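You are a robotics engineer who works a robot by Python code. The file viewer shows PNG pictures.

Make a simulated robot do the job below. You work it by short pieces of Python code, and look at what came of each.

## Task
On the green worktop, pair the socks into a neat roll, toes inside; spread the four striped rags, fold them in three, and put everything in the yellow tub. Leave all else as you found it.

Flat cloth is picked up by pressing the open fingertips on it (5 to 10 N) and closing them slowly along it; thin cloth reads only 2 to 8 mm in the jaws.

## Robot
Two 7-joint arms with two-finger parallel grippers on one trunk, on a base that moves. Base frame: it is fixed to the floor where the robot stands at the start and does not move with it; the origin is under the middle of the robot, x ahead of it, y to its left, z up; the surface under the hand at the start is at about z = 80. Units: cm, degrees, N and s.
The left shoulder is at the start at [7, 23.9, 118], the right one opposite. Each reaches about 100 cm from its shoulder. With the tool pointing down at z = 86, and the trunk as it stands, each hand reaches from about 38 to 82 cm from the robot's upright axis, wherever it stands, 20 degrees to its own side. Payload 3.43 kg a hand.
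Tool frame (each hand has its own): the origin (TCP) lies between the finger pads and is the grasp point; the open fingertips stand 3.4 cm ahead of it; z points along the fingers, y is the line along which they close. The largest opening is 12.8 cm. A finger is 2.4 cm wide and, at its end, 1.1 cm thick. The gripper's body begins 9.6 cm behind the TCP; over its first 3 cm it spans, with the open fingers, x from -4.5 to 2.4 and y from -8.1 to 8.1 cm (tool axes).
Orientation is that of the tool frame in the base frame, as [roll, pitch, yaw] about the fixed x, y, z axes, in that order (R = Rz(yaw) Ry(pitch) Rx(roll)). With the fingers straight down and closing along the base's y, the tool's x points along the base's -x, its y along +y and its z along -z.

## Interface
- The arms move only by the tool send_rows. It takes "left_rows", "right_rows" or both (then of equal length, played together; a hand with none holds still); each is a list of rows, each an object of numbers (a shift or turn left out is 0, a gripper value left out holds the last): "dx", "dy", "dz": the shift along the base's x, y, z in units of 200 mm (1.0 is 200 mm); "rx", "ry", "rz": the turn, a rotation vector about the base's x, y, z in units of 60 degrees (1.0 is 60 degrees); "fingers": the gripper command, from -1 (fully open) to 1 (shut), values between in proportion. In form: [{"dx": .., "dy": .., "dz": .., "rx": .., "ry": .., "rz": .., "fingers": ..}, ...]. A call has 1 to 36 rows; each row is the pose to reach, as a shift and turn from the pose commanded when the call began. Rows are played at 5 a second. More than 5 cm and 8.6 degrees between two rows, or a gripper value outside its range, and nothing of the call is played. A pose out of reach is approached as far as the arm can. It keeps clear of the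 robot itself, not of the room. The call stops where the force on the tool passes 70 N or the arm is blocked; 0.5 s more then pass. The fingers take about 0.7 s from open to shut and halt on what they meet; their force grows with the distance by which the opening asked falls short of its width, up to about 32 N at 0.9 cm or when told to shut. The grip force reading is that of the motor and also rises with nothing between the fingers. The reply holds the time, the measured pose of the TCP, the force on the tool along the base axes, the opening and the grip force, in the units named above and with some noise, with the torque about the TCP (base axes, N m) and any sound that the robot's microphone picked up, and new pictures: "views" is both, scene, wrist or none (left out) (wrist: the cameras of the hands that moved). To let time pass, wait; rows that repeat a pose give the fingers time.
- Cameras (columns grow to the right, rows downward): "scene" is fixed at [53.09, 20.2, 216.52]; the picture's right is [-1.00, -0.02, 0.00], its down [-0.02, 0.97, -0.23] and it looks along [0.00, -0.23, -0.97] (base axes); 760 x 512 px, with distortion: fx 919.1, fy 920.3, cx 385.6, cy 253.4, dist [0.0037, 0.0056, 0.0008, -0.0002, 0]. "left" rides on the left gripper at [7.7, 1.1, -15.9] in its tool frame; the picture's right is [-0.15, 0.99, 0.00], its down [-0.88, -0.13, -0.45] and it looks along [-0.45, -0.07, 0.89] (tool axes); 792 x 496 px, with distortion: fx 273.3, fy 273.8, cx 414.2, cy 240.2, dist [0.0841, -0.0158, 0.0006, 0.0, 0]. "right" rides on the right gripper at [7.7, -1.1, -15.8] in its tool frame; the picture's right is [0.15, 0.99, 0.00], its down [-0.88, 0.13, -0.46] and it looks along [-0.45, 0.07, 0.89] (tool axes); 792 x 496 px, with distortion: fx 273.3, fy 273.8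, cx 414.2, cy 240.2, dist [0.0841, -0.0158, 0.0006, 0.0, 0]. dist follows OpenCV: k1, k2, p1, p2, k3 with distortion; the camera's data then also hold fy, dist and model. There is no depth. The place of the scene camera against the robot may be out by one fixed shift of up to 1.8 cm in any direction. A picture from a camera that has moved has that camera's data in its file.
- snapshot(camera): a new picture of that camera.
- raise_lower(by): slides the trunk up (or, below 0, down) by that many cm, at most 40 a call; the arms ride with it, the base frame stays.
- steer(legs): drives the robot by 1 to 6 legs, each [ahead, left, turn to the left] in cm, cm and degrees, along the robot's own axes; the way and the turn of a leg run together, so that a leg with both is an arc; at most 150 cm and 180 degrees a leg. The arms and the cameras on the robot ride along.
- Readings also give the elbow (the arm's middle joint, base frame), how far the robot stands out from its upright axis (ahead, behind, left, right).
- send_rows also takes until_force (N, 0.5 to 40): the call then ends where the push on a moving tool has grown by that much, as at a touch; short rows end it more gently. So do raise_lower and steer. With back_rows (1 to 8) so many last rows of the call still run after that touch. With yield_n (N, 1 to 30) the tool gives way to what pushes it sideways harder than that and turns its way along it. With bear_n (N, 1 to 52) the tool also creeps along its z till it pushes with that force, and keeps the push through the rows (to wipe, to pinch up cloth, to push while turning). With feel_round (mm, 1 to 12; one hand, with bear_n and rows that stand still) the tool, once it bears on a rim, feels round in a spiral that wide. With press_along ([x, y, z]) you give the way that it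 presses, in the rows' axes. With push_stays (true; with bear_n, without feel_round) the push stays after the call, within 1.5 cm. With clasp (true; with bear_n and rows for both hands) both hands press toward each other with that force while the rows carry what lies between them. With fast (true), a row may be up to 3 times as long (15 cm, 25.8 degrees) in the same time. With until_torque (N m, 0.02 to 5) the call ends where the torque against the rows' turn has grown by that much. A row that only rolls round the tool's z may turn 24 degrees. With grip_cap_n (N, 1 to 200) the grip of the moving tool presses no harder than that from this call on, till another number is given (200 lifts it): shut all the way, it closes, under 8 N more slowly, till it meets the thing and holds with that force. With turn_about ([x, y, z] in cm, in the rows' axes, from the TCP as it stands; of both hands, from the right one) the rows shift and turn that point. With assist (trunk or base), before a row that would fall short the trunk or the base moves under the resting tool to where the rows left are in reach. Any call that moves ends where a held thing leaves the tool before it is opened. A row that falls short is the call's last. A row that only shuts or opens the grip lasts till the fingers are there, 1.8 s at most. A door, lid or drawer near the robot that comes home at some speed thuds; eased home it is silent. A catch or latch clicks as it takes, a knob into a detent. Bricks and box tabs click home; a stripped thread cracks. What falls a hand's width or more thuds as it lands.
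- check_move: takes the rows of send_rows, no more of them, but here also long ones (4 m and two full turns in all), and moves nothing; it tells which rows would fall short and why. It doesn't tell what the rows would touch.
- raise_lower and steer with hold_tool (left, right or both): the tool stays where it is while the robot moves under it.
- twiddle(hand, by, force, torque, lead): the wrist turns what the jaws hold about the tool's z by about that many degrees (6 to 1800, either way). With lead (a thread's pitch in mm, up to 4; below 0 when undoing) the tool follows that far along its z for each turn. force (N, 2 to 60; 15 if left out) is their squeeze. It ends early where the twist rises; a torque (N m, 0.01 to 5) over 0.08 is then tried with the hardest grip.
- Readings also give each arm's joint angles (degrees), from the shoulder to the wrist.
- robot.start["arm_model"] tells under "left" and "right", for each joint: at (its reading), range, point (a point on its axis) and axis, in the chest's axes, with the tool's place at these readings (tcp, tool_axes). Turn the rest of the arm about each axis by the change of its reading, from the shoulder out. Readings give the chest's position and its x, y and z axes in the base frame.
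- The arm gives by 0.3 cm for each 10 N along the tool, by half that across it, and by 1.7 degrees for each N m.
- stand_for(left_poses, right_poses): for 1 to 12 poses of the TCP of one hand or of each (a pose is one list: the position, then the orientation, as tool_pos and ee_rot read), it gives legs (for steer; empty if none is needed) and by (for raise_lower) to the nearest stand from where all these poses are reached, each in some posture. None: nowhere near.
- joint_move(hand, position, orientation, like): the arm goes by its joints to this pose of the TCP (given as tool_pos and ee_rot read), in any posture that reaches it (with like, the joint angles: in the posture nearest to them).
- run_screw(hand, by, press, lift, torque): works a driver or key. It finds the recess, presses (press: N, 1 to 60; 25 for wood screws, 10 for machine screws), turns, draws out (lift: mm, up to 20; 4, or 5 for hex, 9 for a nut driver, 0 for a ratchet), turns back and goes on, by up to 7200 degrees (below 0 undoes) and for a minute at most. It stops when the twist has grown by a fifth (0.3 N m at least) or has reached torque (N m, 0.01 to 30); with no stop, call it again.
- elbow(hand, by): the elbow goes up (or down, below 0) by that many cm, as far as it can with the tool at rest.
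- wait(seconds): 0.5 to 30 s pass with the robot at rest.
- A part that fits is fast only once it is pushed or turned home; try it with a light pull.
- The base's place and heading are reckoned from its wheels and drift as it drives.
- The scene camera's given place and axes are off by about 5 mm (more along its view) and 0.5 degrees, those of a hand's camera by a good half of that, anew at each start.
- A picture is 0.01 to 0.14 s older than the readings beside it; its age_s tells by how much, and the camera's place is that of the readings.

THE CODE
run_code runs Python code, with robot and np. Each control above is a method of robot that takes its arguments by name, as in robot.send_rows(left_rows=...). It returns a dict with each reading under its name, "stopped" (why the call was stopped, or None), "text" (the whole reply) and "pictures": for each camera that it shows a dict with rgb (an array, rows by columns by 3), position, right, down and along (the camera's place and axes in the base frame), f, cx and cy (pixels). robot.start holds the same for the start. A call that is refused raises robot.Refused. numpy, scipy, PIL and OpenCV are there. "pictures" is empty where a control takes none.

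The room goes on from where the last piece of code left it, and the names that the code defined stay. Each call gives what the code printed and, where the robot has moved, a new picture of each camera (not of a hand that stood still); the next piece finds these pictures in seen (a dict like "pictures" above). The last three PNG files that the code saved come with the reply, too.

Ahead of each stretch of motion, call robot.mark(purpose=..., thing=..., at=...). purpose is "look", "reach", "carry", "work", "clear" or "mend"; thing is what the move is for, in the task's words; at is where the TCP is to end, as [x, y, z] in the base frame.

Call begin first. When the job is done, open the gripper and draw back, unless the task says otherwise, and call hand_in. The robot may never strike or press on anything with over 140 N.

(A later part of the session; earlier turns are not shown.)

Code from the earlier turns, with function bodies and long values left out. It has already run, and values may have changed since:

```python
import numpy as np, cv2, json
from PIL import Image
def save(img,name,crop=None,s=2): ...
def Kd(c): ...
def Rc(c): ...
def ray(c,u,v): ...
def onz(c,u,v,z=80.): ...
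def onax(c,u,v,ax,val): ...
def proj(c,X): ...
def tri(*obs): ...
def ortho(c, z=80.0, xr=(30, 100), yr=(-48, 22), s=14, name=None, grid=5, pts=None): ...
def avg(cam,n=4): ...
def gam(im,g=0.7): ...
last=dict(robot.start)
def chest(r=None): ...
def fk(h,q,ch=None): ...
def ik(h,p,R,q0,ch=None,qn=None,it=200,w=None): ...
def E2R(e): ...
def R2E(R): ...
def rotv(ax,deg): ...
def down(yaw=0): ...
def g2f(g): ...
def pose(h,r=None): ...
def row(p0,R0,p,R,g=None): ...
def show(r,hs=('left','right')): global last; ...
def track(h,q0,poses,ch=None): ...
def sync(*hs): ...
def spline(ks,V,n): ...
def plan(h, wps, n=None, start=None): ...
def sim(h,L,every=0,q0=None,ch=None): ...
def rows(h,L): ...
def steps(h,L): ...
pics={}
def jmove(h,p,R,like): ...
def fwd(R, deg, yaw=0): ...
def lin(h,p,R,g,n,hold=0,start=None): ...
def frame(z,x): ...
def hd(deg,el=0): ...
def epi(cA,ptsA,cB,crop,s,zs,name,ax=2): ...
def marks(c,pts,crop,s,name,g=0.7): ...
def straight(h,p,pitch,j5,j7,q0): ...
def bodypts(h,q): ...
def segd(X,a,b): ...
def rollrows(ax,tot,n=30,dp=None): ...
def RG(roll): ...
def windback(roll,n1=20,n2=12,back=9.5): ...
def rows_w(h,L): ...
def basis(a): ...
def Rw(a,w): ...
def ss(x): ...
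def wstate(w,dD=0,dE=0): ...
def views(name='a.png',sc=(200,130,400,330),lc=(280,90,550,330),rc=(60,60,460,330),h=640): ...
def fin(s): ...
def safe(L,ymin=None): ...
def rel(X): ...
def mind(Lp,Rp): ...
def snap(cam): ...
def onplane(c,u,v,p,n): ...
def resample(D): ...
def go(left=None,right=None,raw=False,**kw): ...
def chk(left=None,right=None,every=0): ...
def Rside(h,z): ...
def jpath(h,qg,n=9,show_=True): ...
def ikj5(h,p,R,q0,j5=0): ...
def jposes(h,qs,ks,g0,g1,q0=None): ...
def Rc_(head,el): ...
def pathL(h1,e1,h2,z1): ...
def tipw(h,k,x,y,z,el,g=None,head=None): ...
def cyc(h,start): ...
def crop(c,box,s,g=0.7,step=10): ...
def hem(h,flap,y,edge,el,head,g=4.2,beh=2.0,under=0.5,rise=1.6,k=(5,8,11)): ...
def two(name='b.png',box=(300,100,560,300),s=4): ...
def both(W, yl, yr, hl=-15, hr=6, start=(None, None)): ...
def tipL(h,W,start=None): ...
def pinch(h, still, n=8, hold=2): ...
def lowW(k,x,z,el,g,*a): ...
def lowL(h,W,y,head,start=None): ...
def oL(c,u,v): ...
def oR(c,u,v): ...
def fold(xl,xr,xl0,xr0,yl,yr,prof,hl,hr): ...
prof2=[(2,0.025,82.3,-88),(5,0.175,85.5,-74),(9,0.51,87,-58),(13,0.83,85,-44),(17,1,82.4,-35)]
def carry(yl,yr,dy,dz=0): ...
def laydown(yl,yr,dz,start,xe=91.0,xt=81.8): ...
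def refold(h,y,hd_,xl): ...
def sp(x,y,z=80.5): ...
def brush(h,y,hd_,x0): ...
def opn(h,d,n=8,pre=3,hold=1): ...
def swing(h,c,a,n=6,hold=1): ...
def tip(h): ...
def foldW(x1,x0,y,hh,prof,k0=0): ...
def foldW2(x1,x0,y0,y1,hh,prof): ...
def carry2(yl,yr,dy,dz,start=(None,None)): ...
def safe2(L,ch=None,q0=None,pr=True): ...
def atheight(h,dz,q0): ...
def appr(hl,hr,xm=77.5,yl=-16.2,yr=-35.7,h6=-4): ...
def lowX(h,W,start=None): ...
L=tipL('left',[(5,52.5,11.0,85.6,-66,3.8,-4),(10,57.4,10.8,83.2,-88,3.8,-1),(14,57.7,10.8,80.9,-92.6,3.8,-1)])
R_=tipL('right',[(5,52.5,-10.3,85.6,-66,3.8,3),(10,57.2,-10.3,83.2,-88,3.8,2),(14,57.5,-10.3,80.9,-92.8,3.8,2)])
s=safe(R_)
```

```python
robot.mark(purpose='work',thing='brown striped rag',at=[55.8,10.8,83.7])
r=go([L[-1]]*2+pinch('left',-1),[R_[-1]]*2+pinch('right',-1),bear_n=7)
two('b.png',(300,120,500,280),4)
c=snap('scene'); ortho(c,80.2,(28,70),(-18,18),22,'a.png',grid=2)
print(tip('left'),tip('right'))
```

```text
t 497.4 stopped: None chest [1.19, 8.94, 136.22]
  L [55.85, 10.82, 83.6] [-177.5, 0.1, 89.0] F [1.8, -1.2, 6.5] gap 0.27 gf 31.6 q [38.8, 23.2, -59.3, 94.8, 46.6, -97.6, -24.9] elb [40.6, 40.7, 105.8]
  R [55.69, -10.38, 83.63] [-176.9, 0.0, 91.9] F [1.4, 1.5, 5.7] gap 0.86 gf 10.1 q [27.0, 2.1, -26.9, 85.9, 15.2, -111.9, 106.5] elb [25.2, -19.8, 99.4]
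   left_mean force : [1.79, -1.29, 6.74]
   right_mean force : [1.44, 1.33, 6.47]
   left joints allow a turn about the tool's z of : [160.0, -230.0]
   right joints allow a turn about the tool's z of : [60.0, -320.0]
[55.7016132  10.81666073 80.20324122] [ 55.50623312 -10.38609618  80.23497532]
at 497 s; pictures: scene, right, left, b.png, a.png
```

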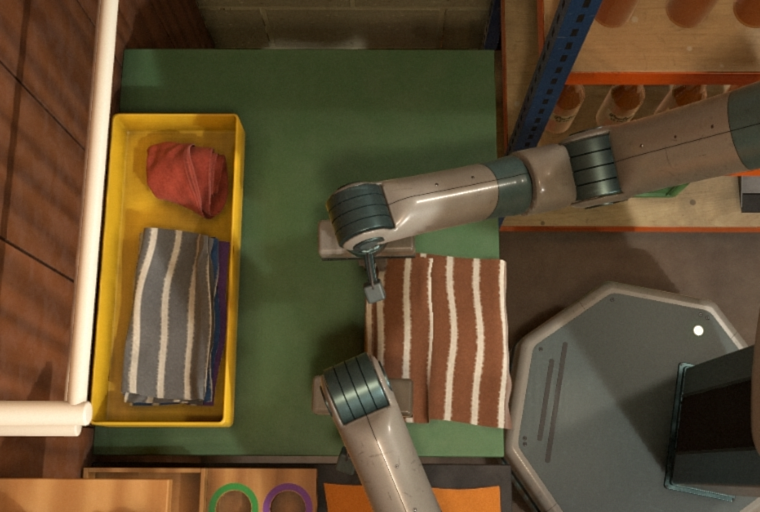

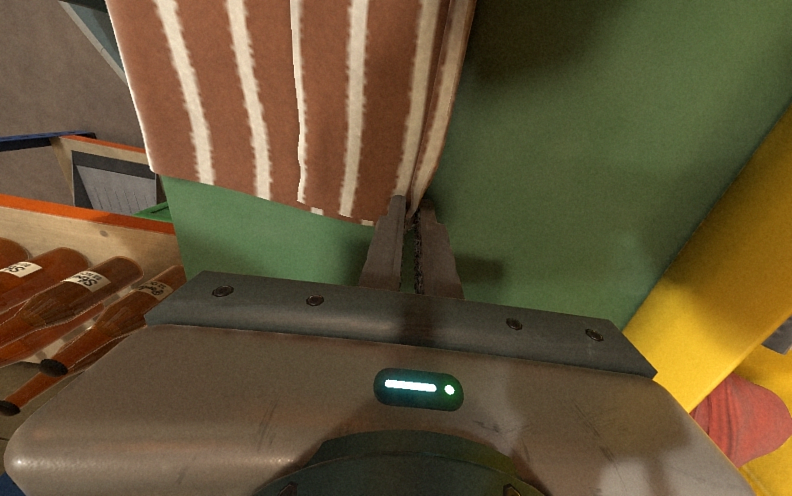

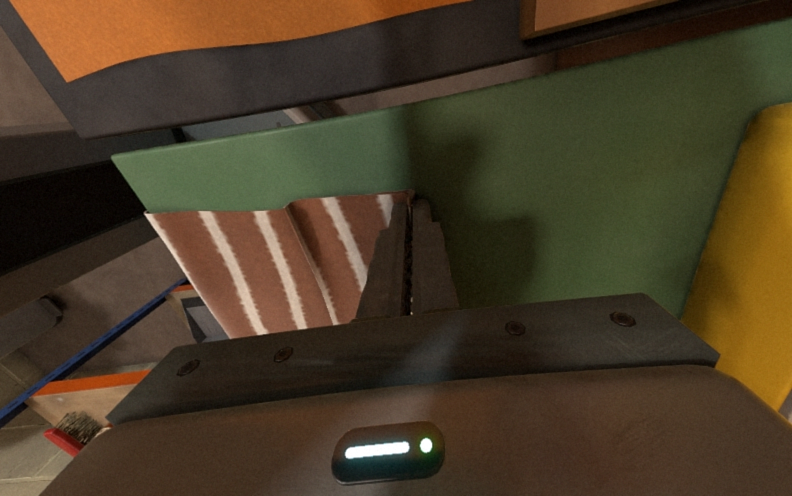

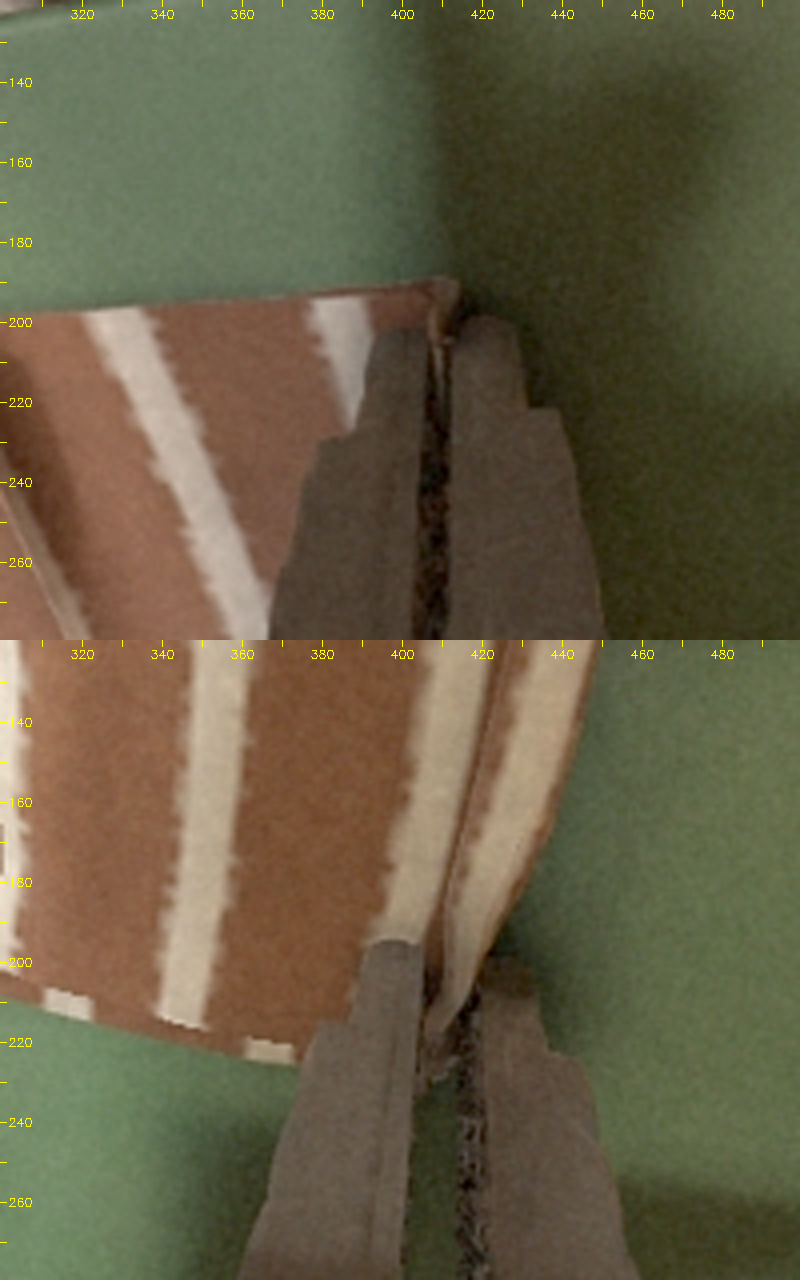

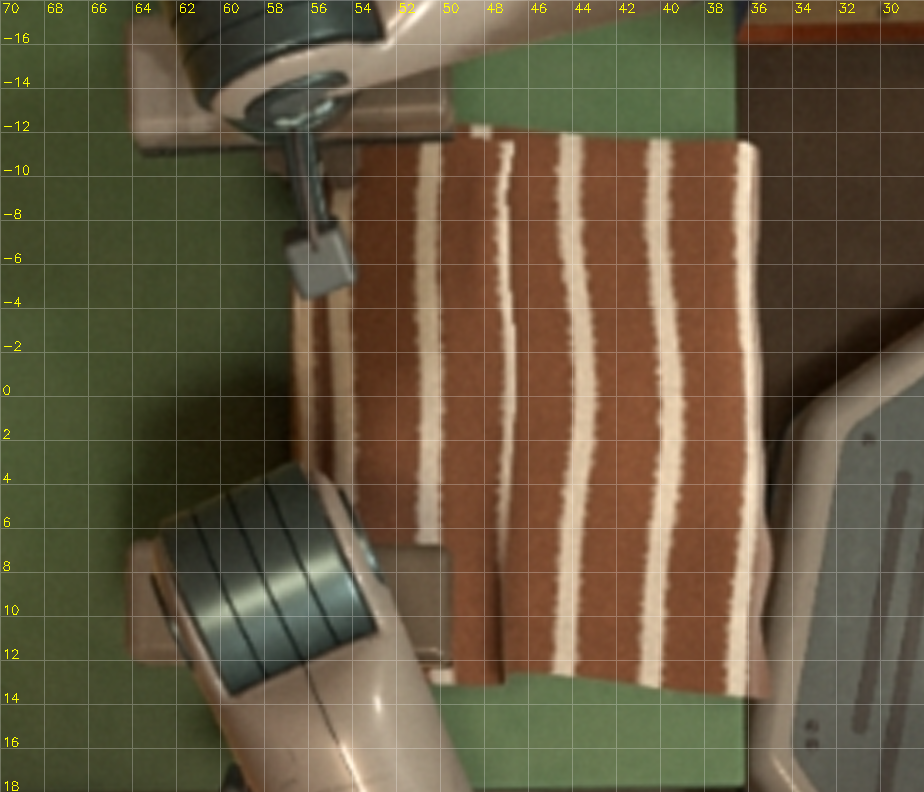

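```python
tl,tr=tip('left'),tip('right')
xl0,xr0=tl[0]+1.1,tr[0]+1.1
pf=[(2,0.04,82.6,-85)]+prof2[1:]
def f2(xl,xr):
    WL=[(2,xl0,10.8,81.0,-89,0,-1)]+[(k+2,)+w for k,*w in [tuple(t) for t in foldW2(xl,xl0,10.8,11.5,(-1,-6),pf)] for w in [tuple(w)]]
    WR=[(2,xr0,-10.35,81.0,-89,0,2)]+[(k+2,)+w for k,*w in [tuple(t) for t in foldW2(xr,xr0,-10.35,-9.6,(2,3),pf)] for w in [tuple(w)]]
    return tipL('left',WL),tipL('right',WR)
L,R_=f2(36.2,36.0)
chk(L,R_); s=safe(R_)
if s>3:
    robot.mark(purpose='work',thing='brown striped rag',at=[float(v) for v in L[-1][0]])
    r=go(L[:8],R_[:8])
    two('b.png',(160,100,480,330),3)
    c=snap('scene'); ortho(c,80.2,(28,70),(-18,18),22,'a.png',grid=2)
```

```text
steps left 19 (np.float64(2.12), np.float64(4.12))
 sim left err 0.01 margins [ 84.  46.  46.  11. 118.   7. 147.] q end [  17.6   26.9 -101.2  124.4  -42.5 -105.3    5. ] elb end [25.9 45.6 98.3] elb y 40.6 45.6 zmin 98.3
 steps right 19 (np.float64(2.12), np.float64(4.1))
 sim right err 0.01 margins [ 37.  25. 113.  10. 136.   5.  46.] q end [-29.1  20.9 -31.8 128.2 -28.3 -44.4 126.1] elb end [-16.1 -26.3  99.4] elb y -27.1 -19.8 zmin 94.3
 check: every row is in reach
 shelf clearance 2.9 elbow end [-16.1 -26.3  99.4]
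at 497 s; pictures: scene
```

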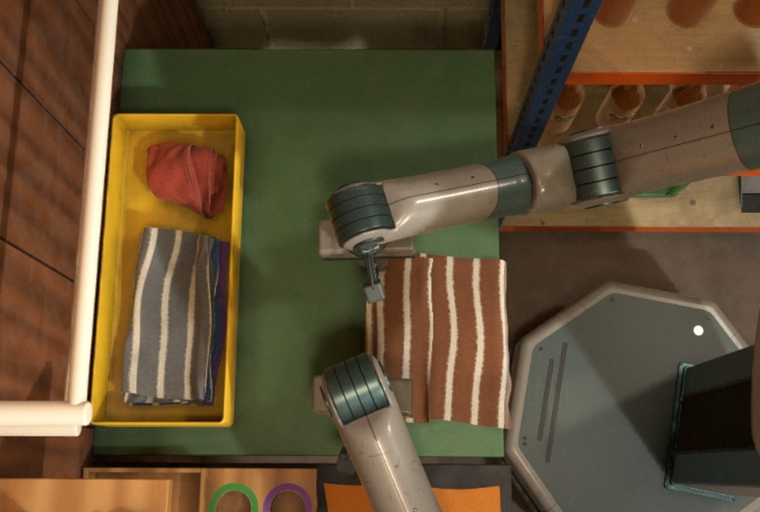

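```python
def chainR(h1,h2):
    WR=[(2,xr0,-10.35,81.0,-89,0,2)]+[(t[0]+2,)+tuple(t[1:]) for t in foldW2(36.0,xr0,-10.35,-9.6,(2,h1),pf)]
    B0=tipL('right',WR)
    B=lowL('right',[(2,36.2,82.2,-35,3),(5,32.3,82,-30,5.5),(9,31.9,76.8,-25,7.2)],-9.3,h2,start=B0[-1])
    B1=lowL('right',[(3,35.65,76.5,-23,7.2),(6,35.6,78.0,-22.5,6.4),(9,34.9,79.2,-22,5),(12,35.7,79.9,-22,4),(14,35.9,80.3,-22,2.4),(18,36,80.5,-22,0)],-9.2,h2,start=B[-1])
    P=[(3,37.3,84.5,-21,0),(7,44,91,-19,.1),(12,56,96.5,-18,.35),(19,76,100,-20,.8),(24,87,100.2,-22,1),(28,90.3,96.3,-28,1)]
    B2=tipL('right',[(k,x,-9.2-2.2*s,z,el,0,h2) for k,x,z,el,s in P],start=B1[-1])
    return B0,B,B1,B2
for h1,h2 in ((3,3),(0,0),(-3,-3),(6,6)):
    X=chainR(h1,h2); q=np.array(last['right_joint angles'],float); print('heading',h1,h2)
    for S in X:
        w=safe2(S,q0=q,pr=False); q=sim('right',S,q0=q); print('     clear',round(w,1))
```

```text
heading 3 3
 sim right err 0.01 margins [ 37.  25. 113.  10. 136.   5.  46.] q end [-29.1  20.9 -31.8 128.2 -28.3 -44.4 126.1] elb end [-16.1 -26.3  99.4] elb y -27.1 -19.8 zmin 94.3
     clear 2.9
 sim right err 0 margins [ 27.  36. 114.  14. 117.  68.  35.] q end [-39.   13.  -22.5 118.4 -47.  -18.1 136.6] elb end [-21.9 -19.9 101.7] elb y -26.2 -19.9 zmin 98.8
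     clear 5.0
 sim right err 0.01 margins [ 28.  34. 124.  26. 116.  97.  35.] q end [-36.6  11.  -21.4 116.3 -48.4 -15.1 137.3] elb end [-20.3 -18.7 100.5] elb y -19.9 -18.7 zmin 99.7
     clear 11.0
 sim right err 0 margins [ 30.  27. 110.  15. 116.  64.  35.] q end [ 43.9   4.2 -36.5  62.6   3.8 -39.3 116.7] elb end [ 34.2 -22.6 107.2] elb y -27.0 -19.4 zmin 94.8
     clear 2.4
heading 0 0
 sim right err 0.01 margins [ 37.  25. 112.  10. 131.   5.  42.] q end [-28.8  19.8 -33.2 127.9 -32.6 -46.6 130. ] elb end [-16.  -25.4  99.1] elb y -26.3 -19.8 zmin 94.2
     clear 3.5
 sim right err 0 margins [ 27.  35. 113.  14. 109.  66.  28.] q end [-38.9  12.2 -24.  118.1 -54.8 -21.  144.2] elb end [-21.8 -19.2 101.5] elb y -25.4 -19.2 zmin 98.5
     clear 5.5
 sim right err 0.01 margins [ 29.  33. 122.  26. 107.  94.  27.] q end [-36.6   9.9 -22.6 115.9 -56.9 -17.9 145.4] elb end [-20.2 -17.9 100.4] elb y -19.2 -17.9 zmin 99.6
     clear 11.5
 sim right err 0 margins [ 30.  25. 112.  15. 108.  62.  28.] q end [ 43.2   2.4 -34.9  62.5  -1.5 -41.  120. ] elb end [ 34.2 -21.3 106.9] elb y -25.6 -18.6 zmin 94.4
     clear 3.7
heading -3 -3
 sim right err 0.01 margins [ 38.  25. 111.  10. 127.   5.  38.] q end [-28.5  18.7 -34.5 127.6 -36.6 -48.9 133.5] elb end [-15.8 -24.6  98.8] elb y -25.6 -19.8 zmin 94.2
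     clear 4.1
 sim right err 0 margins [ 28.  35. 112.  15. 102.  64.  20.] q end [-38.1  12.4 -26.6 117.7 -61.6 -25.4 151.5] elb end [-21.4 -19.3 101.3] elb y -24.5 -19.3 zmin 98.2
     clear 6.1
 sim right err 0.01 margins [ 29.  33. 120.  26.  99.  90.  18.] q end [-35.9  10.1 -25.2 115.5 -64.6 -22.5 153.5] elb end [-19.9 -18.  100.1] elb y -19.2 -18.0 zmin 99.4
     clear 11.6
 sim right err 0 margins [ 30.  23. 112.  16. 101.  60.  20.] q end [ 42.7   0.4 -33.   62.   -6.7 -42.6 122.8] elb end [ 34.2 -19.9 106.7] elb y -24.0 -18.5 zmin 94.1
     clear 5.1
heading 6 6
 sim right err 0.01 margins [ 37.  25. 114.  10. 140.   5.  50.] q end [-29.   22.3 -30.8 128.4 -24.  -42.5 122.5] elb end [-16.1 -27.3  99.7] elb y -28.0 -19.8 zmin 94.4
     clear 2.4
 sim right err 0 margins [ 27.  38. 115.  14. 124.  70.  42.] q end [-38.7  14.8 -22.1 118.7 -39.6 -16.4 130.2] elb end [-21.7 -21.3 101.8] elb y -27.3 -21.3 zmin 99.1
     clear 4.3
 sim right err 0.01 margins [ 29.  36. 124.  25. 124.  98.  41.] q end [-36.1  13.1 -21.2 116.5 -40.5 -13.6 130.6] elb end [-20.1 -20.3 100.5] elb y -21.3 -20.3 zmin 99.8
     clear 9.8
 sim right err 0 margins [ 30.  29. 109.  15. 124.  66.  42.] q end [ 44.7   6.  -38.3  62.4   9.4 -37.5 113.2] elb end [ 34.3 -23.9 107.7] elb y -28.5 -20.9 zmin 95.2
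     clear 1.2
at 497 s; pictures: none, as the robot has not moved
```

```python
def f2(xl,xr):
    WL=[(2,xl0,10.8,81.0,-89,0,-1)]+[(t[0]+2,)+tuple(t[1:]) for t in foldW2(xl,xl0,10.8,11.4,(-1,-6),pf)]
    WR=[(2,xr0,-10.35,81.0,-89,0,2)]+[(t[0]+2,)+tuple(t[1:]) for t in foldW2(xr,xr0,-10.35,-9.8,(2,-2),pf)]
    return tipL('left',WL),tipL('right',WR)
L,R_=f2(36.2,36.0)
chk(L,R_); s=safe(R_)
if s>3:
    robot.mark(purpose='work',thing='brown striped rag',at=[float(v) for v in L[-1][0]])
    r=go(L[:8],R_[:8])
    two('b.png',(160,100,480,330),3)
    c=snap('scene'); ortho(c,80.2,(28,70),(-18,18),22,'a.png',grid=2)
```

```text
steps left 19 (np.float64(2.12), np.float64(4.12))
 sim left err 0.01 margins [ 84.  46.  46.  11. 118.   7. 147.] q end [  17.6   26.7 -101.2  124.3  -42.5 -105.4    5. ] elb end [25.9 45.5 98.3] elb y 40.6 45.5 zmin 98.3
 steps right 19 (np.float64(2.12), np.float64(4.11))
 sim right err 0.01 margins [ 37.  25. 112.  10. 129.   5.  40.] q end [-28.8  19.1 -33.6 127.8 -34.9 -47.8 132. ] elb end [-16.  -24.9  98.9] elb y -25.9 -19.8 zmin 94.2
 check: every row is in reach
 shelf clearance 3.8 elbow end [-16.  -24.9  98.9]
t 499.7 stopped: None chest [1.18, 8.9, 136.27]
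  L [50.6, 11.05, 88.91] [160.4, -0.1, 87.7] F [-0.8, -0.1, 0.4] gap 0.27 gf 32.5 q [34.5, 27.8, -66.6, 120.8, 24.1, -102.5, -11.0] elb [37.9, 44.2, 104.7]
  R [50.28, -10.34, 88.87] [160.0, 0.1, 91.0] F [0.0, 1.1, -1.7] gap 0.82 gf 9.4 q [12.8, 8.5, -28.9, 117.0, 7.4, -104.7, 111.3] elb [14.6, -22.7, 95.4]
   left joints allow a turn about the tool's z of : [220.0, -170.0]
   right joints allow a turn about the tool's z of : [50.0, -360.0]
at 500 s; pictures: scene, right, left, b.png, a.png
```

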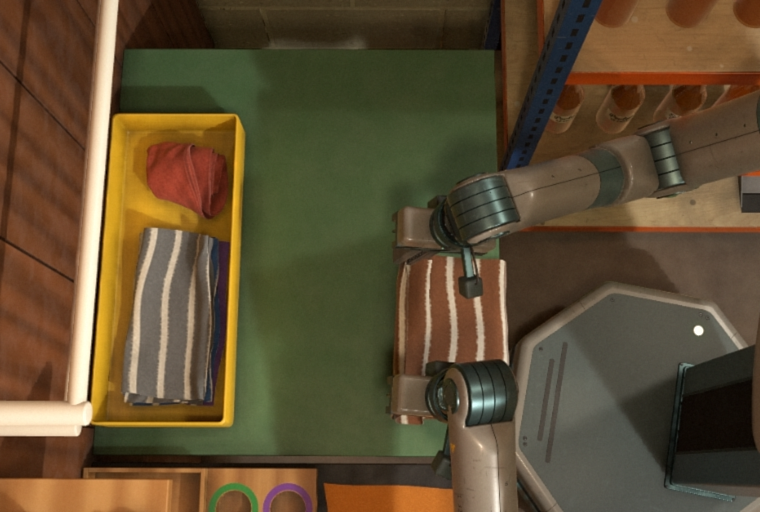

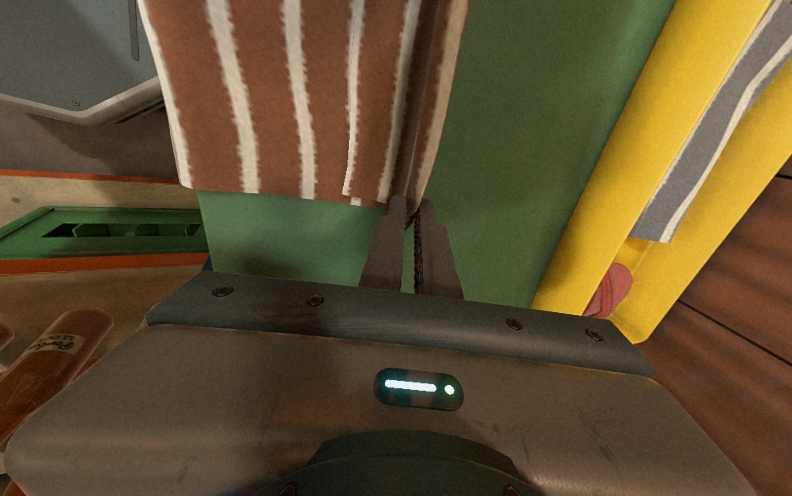

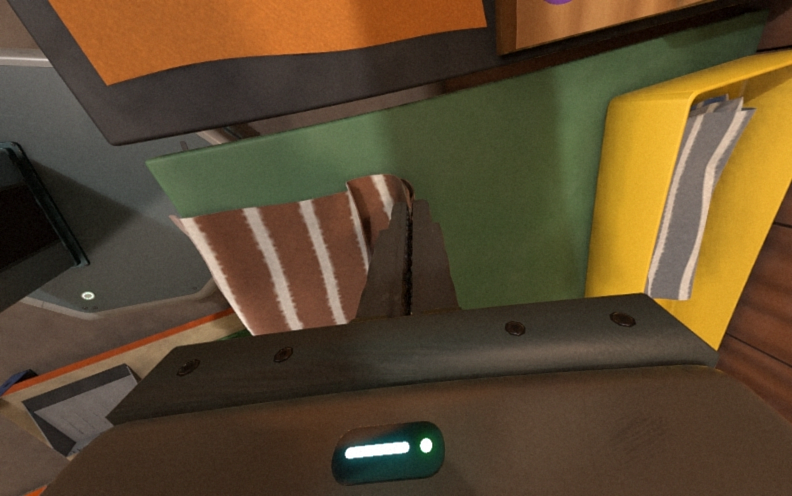

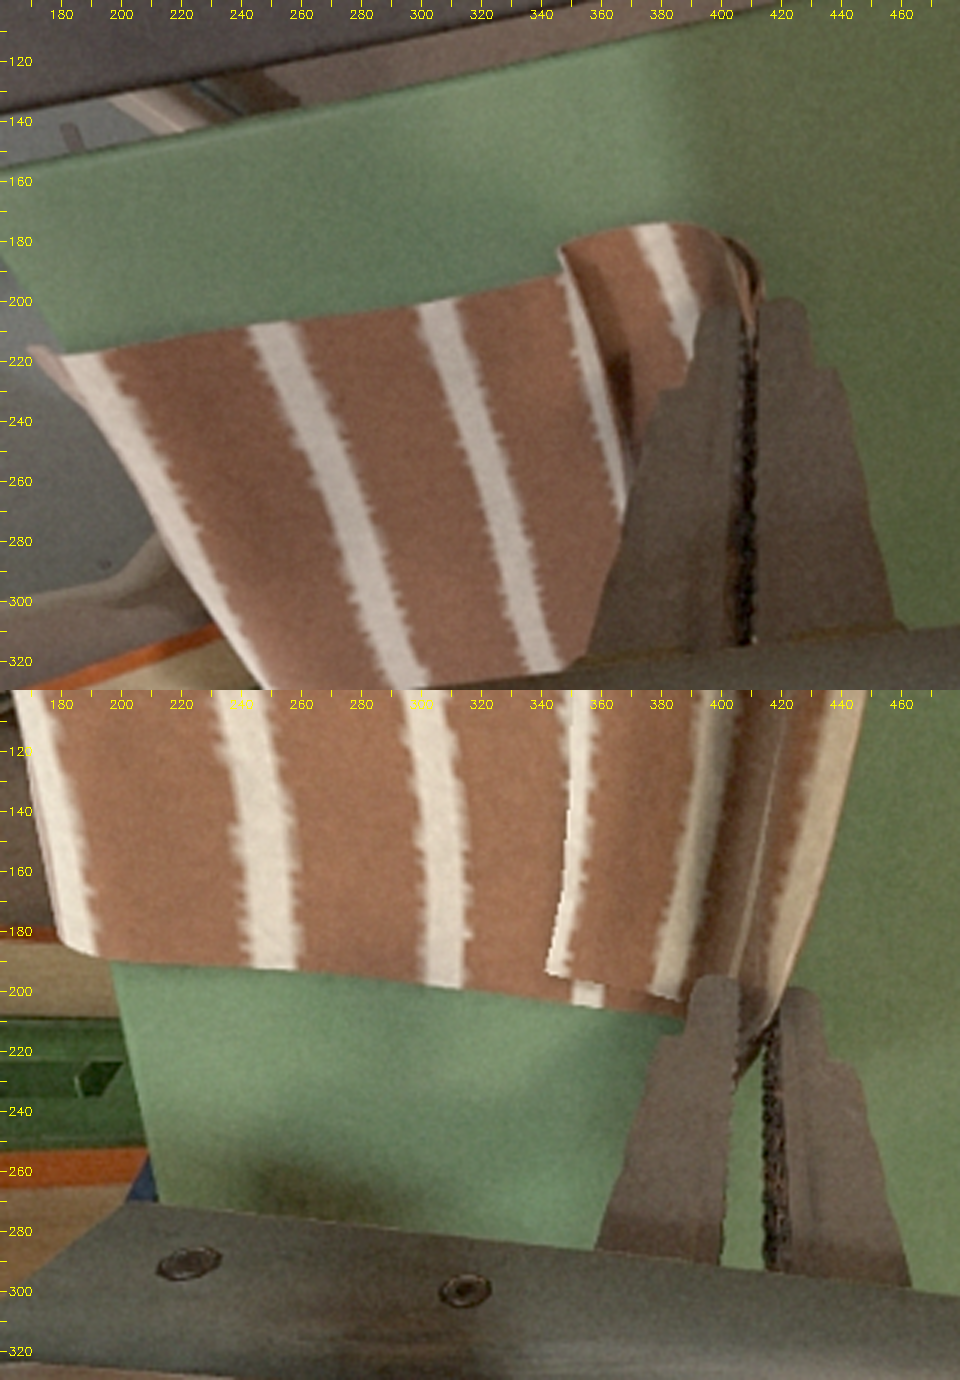

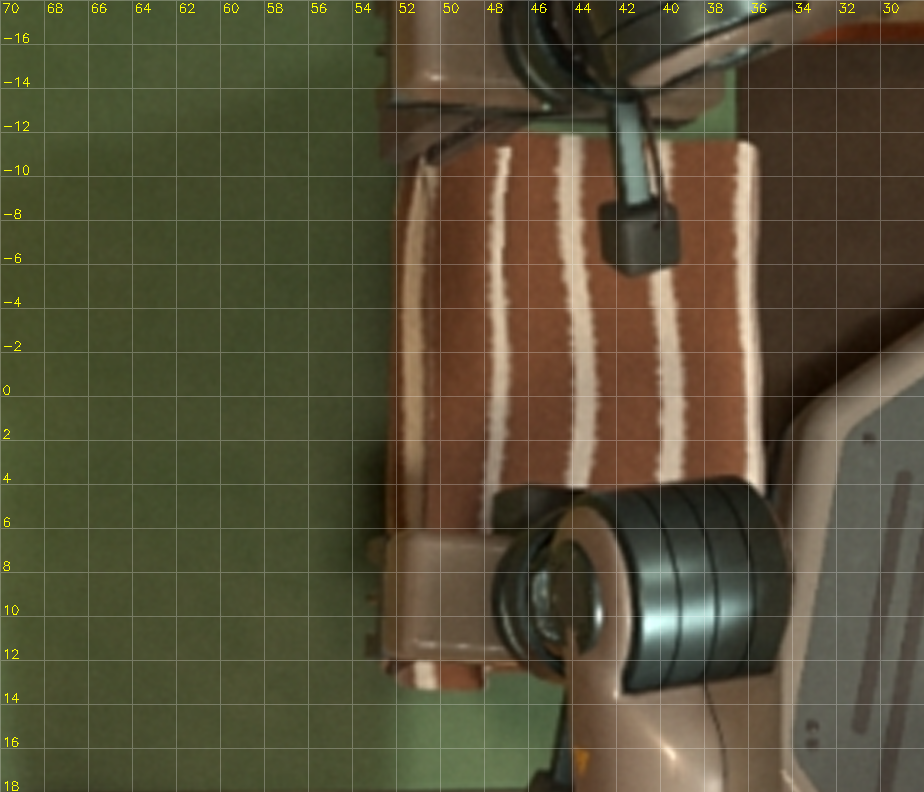

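```python
L=tipL('left',[(3,45.8,11.1,87,-58,0,-3.6),(7,39.2,11.3,85,-44,0,-5.2),(11,35.8,11.4,82.4,-35,0,-6)])
R_=tipL('right',[(3,45.6,-10.1,87,-58,0,-0.3),(7,39.0,-9.9,85,-44,0,-1.5),(11,35.6,-9.8,82.4,-35,0,-2)])
chk(L,R_); s=safe(R_)
if s>3:
    r=go(L,R_)
    two('b.png',(280,100,600,330),3)
    c=snap('scene'); ortho(c,80.3,(28,56),(-18,18),22,'a.png',grid=2)
```

```text
steps left 11 (np.float64(2.58), np.float64(4.69))
 sim left err 0 margins [ 83.  50.  46.  10. 121.   7. 163.] q end [  17.3   26.6 -101.5  124.3  -42.9 -105.6    5.1] elb end [25.7 45.4 98.2] elb y 44.5 45.4 zmin 98.2
 steps right 11 (np.float64(2.58), np.float64(4.69))
 sim right err 0 margins [ 37.  32. 112.  10. 128.  12.  39.] q end [-29.1  19.5 -34.  127.9 -35.7 -47.8 132.9] elb end [-16.2 -25.2  99.2] elb y -26.0 -23.0 zmin 94.2
 check: every row is in reach
 shelf clearance 3.7 elbow end [-16.2 -25.2  99.2]
t 503.2 stopped: None chest [0.85, 8.93, 136.29]
  L [33.01, 11.71, 84.09] [125.2, -0.3, 84.2] F [-0.4, 0.1, 0.7] gap 0.27 gf 31.6 q [8.4, 27.3, -91.3, 124.0, -47.4, -99.1, -1.9] elb [20.4, 46.7, 97.2]
  R [32.72, -9.77, 84.04] [125.2, -0.1, 87.9] F [0.6, 3.1, -1.3] gap 0.86 gf 10.1 q [-29.7, 19.2, -33.5, 127.7, -35.7, -47.2, 132.7] elb [-16.4, -24.9, 99.3]
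   left joints allow a turn about the tool's z of : [190.0, -210.0]
   right joints allow a turn about the tool's z of : [90.0, -360.0]
at 503 s; pictures: scene, right, left, b.png, a.png
```

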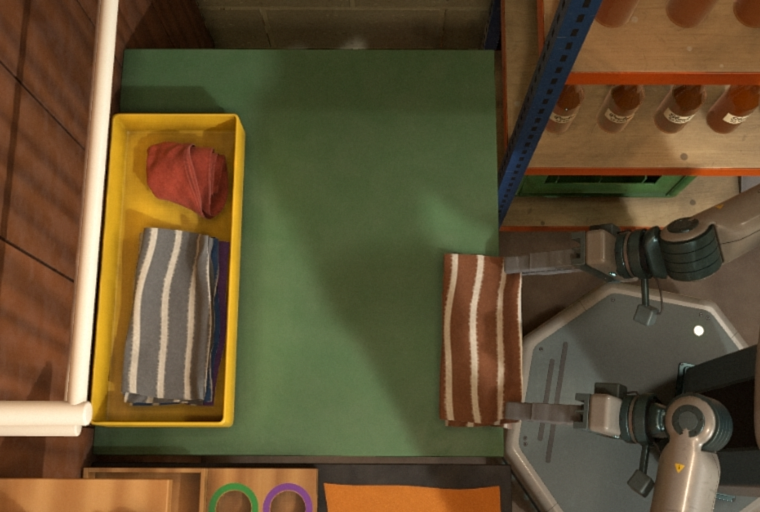

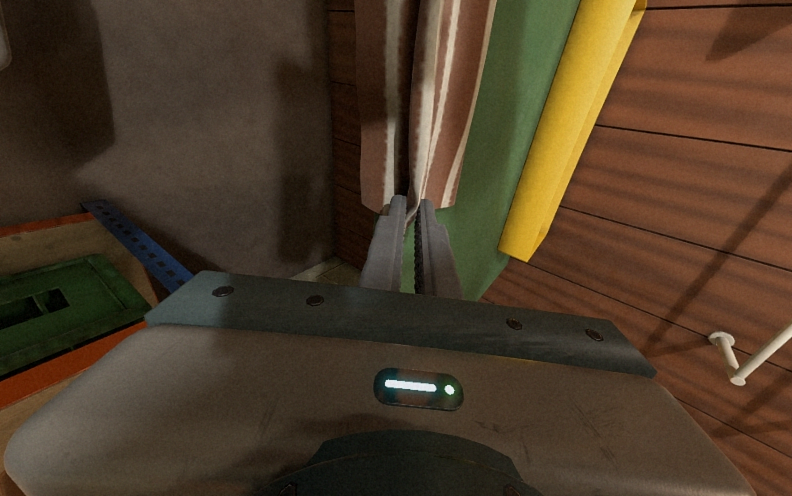

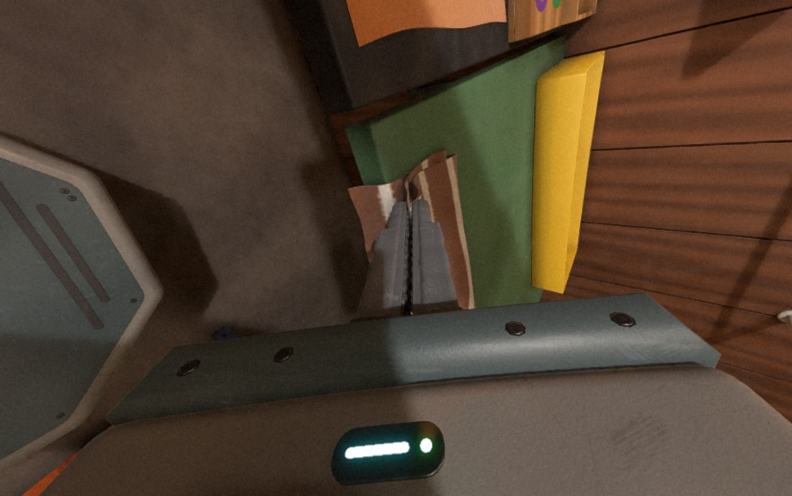

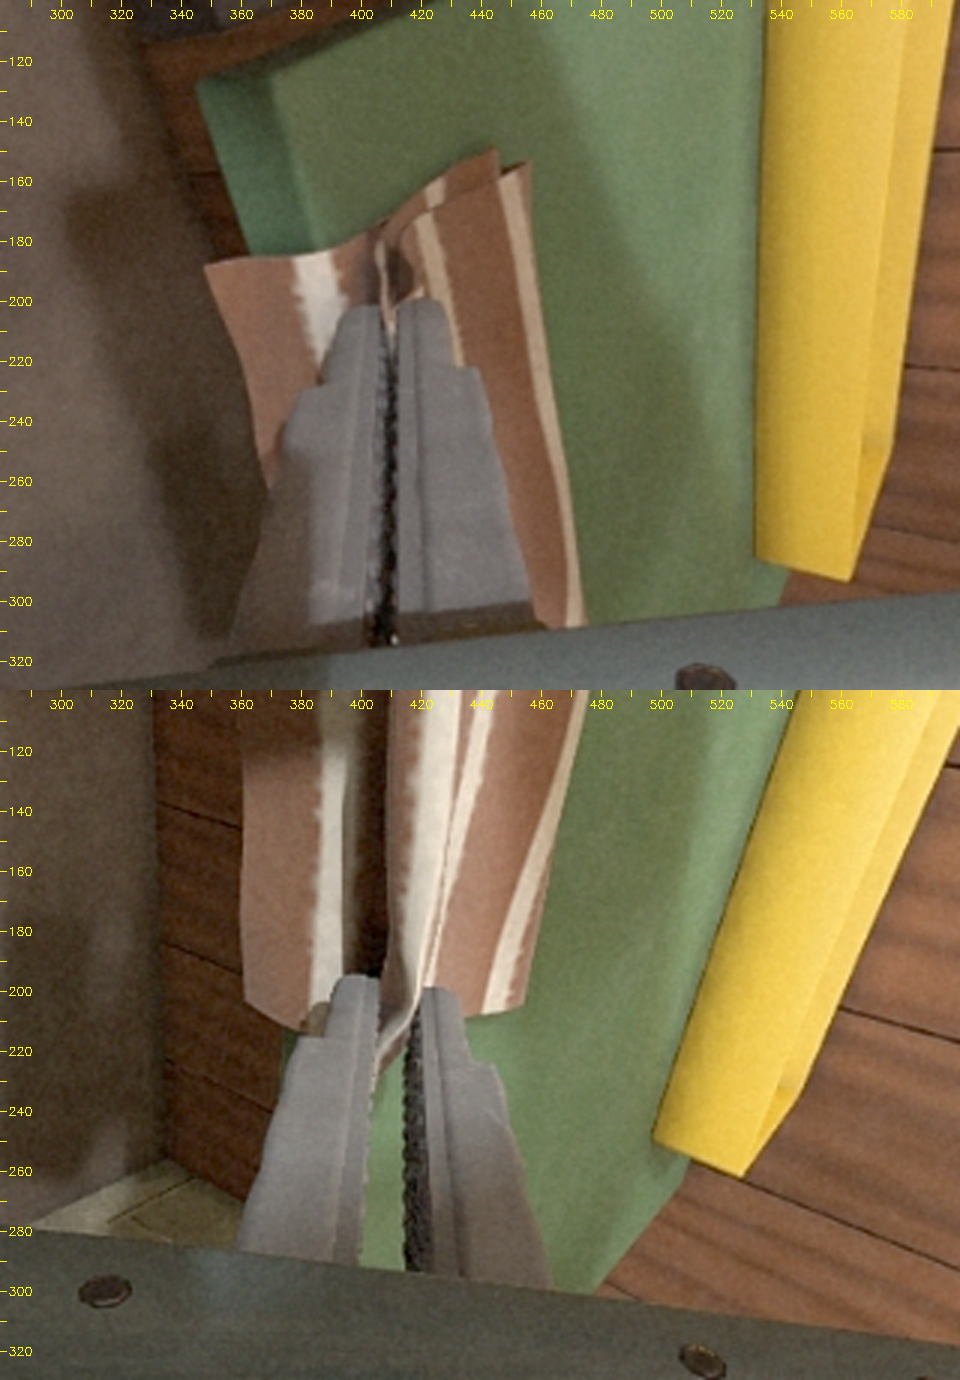

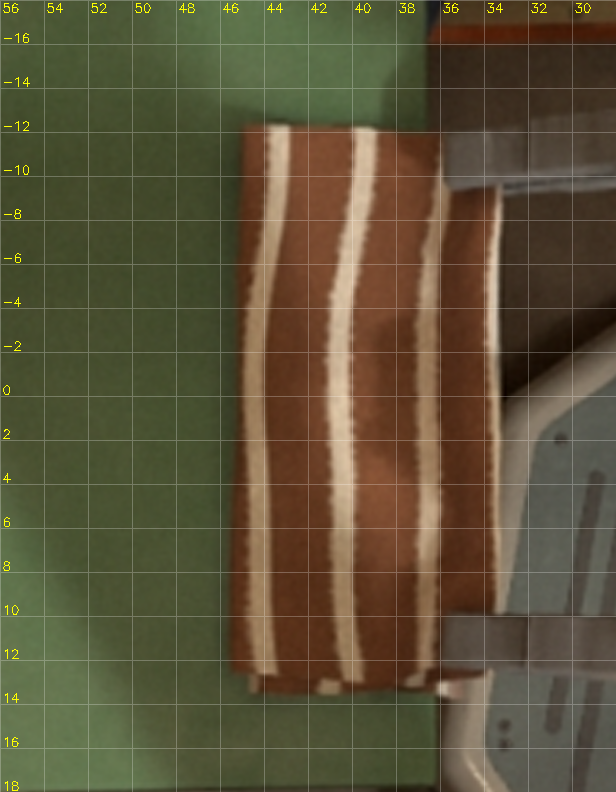

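```python
A=lowL('left',[(2,35.8,82.2,-35,3),(5,31.9,82,-30,5.5),(9,31.6,76.4,-25,7.4)],11.2,-6)
B=lowL('right',[(2,35.6,82.2,-35,3),(5,31.9,82,-30,5.5),(9,31.6,76.4,-25,7.4)],-9.5,-2)
chk(A,B); s=safe(B)
if s>3:
    robot.mark(purpose='reach',thing='brown striped rag',at=[float(v) for v in A[-1][0]])
    r=go(A,B)
    c=snap('scene'); ortho(c,80.3,(28,52),(-17,18),24,'a.png',grid=2)
    two('b.png',(330,100,530,300),4)
```

```text
steps left 9 (np.float64(1.7), np.float64(2.09))
 sim left err 0.01 margins [ 72.  48.  51.  18. 103.  14. 165.] q end [  5.5  25.5 -96.3 112.5 -61.3 -97.2   7.3] elb end [17.7 46.  96.5] elb y 46.0 46.8 zmin 96.5
 steps right 9 (np.float64(1.66), np.float64(2.09))
 sim right err 0 margins [ 27.  35. 113.  14. 105.  65.  23.] q end [-38.6  11.7 -24.7 117.2 -59.4 -22.7 148.9] elb end [-21.9 -18.8 101.4] elb y -24.9 -18.8 zmin 98.5
 check: every row is in reach
 shelf clearance 6.0 elbow end [-21.9 -18.8 101.4]
t 505.8 stopped: None chest [0.78, 8.95, 136.24]
  L [30.04, 11.61, 80.95] [115.0, -0.3, 84.3] F [-0.7, 0.4, 1.0] gap 7.39 gf 0.1 q [2.0, 25.5, -92.5, 112.1, -63.7, -94.7, 5.7] elb [15.8, 46.3, 96.2]
  R [29.98, -9.43, 80.89] [115.0, -0.2, 88.0] F [0.9, 3.0, -2.2] gap 7.45 gf 0.1 q [-39.8, 10.3, -23.0, 117.0, -59.6, -20.3, 148.3] elb [-22.1, -17.8, 101.8]
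   left joints allow a turn about the tool's z of : [190.0, -180.0]
   right joints allow a turn about the tool's z of : [130.0, -360.0]
at 506 s; pictures: scene, right, left, a.png, b.png
```

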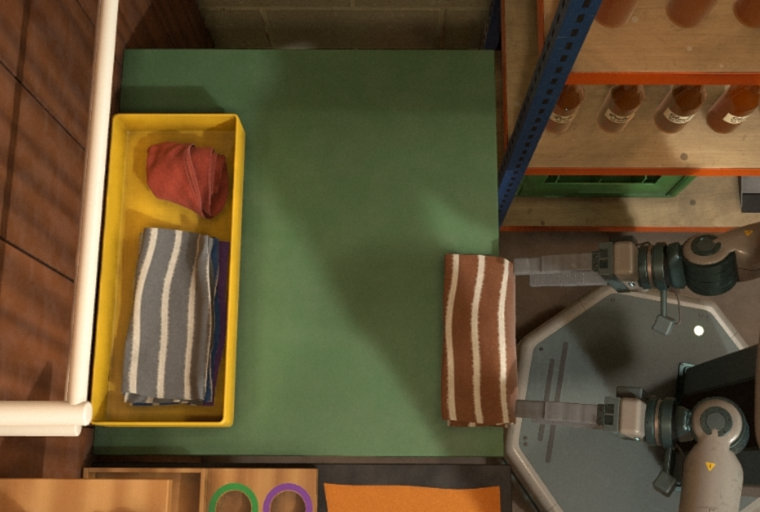

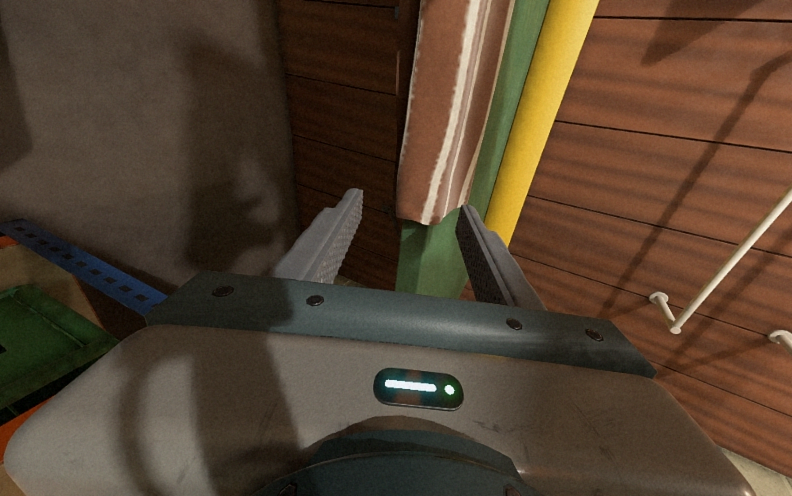

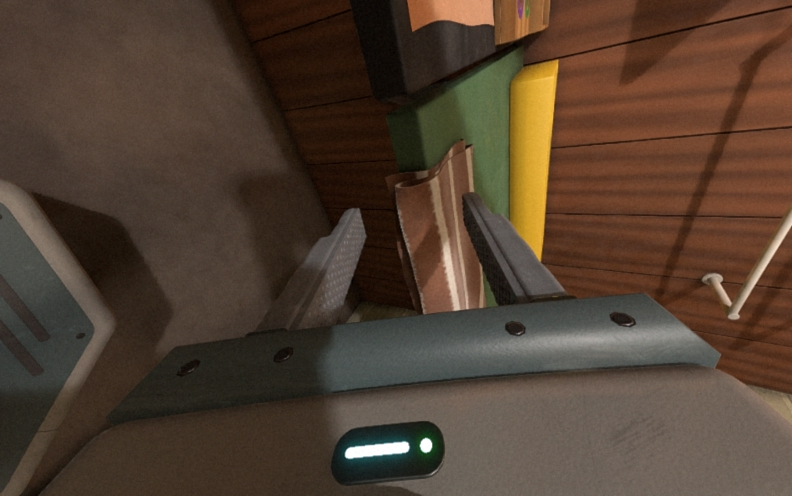

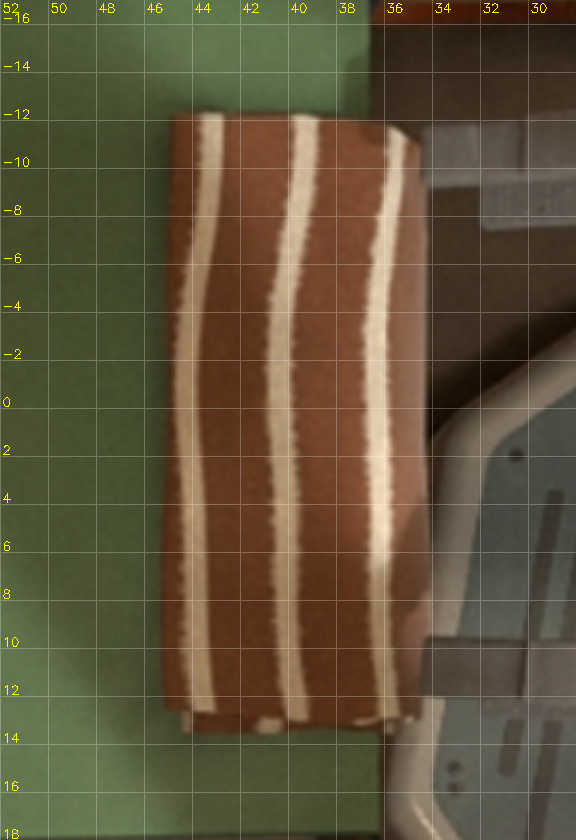

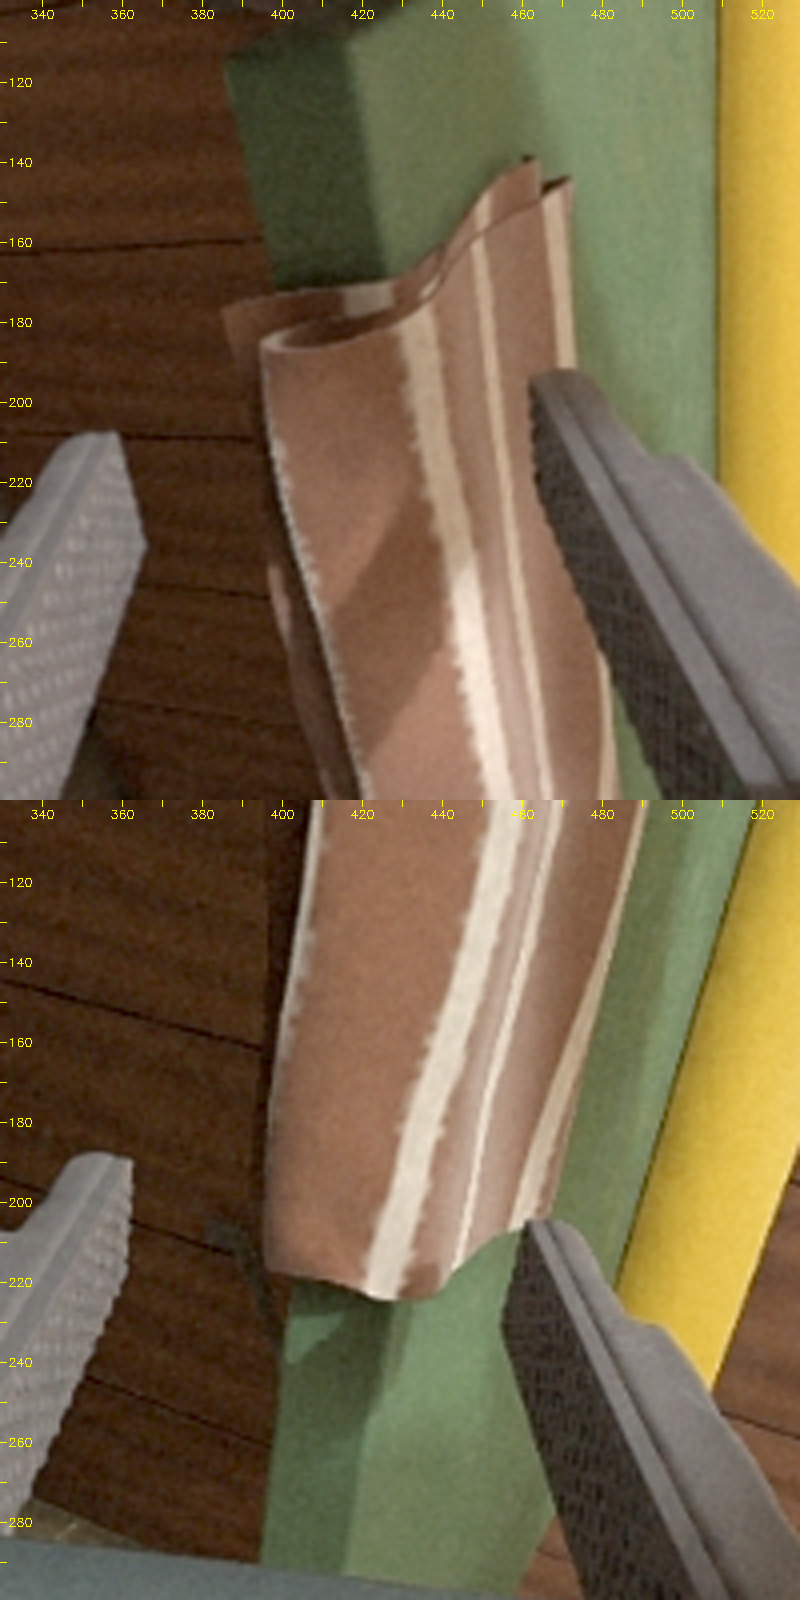

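```python
l=pics['left']; r_=pics['right']
for x in (34.6,35.2,35.8): print(np.round(onax(*oL(l,385,177),0,x),2),np.round(onax(*oL(l,392,210),0,x),2),np.round(onax(*oL(l,397,243),0,x),2),np.round(onax(*oR(r_,395,205),0,x),2),np.round(onax(*oR(r_,393,175),0,x),2),np.round(onax(*oR(r_,396,120),0,x),2))
print('slab lower edge', np.round(onax(*oL(l,397,165),0,36.2),2), np.round(onax(*oR(r_,400,235),0,36.2),2))
Image.fromarray(np.vstack([crop(l,(360,150,440,280),7,g=0.45),crop(r_,(360,110,440,240),7,g=0.45)])).save('b.png')
```

```text
[34.6  13.85 77.05] [34.6  10.93 76.9 ] [34.6   7.5  76.52] [ 34.6  -10.02  77.41] [34.6  -7.59 76.95] [34.6  -3.64 76.76]
[35.2  13.62 76.65] [35.2 10.6 76.5] [35.2   7.05 76.1 ] [ 35.2  -10.29  77.12] [35.2  -7.79 76.65] [35.2  -3.71 76.45]
[35.8  13.39 76.25] [35.8  10.27 76.09] [35.8   6.6  75.68] [ 35.8  -10.57  76.83] [35.8  -7.99 76.35] [35.8  -3.78 76.14]
slab lower edge [36.2  14.21 77.42] [ 36.2  -13.55  77.51]
at 506 s; pictures: b.png
```

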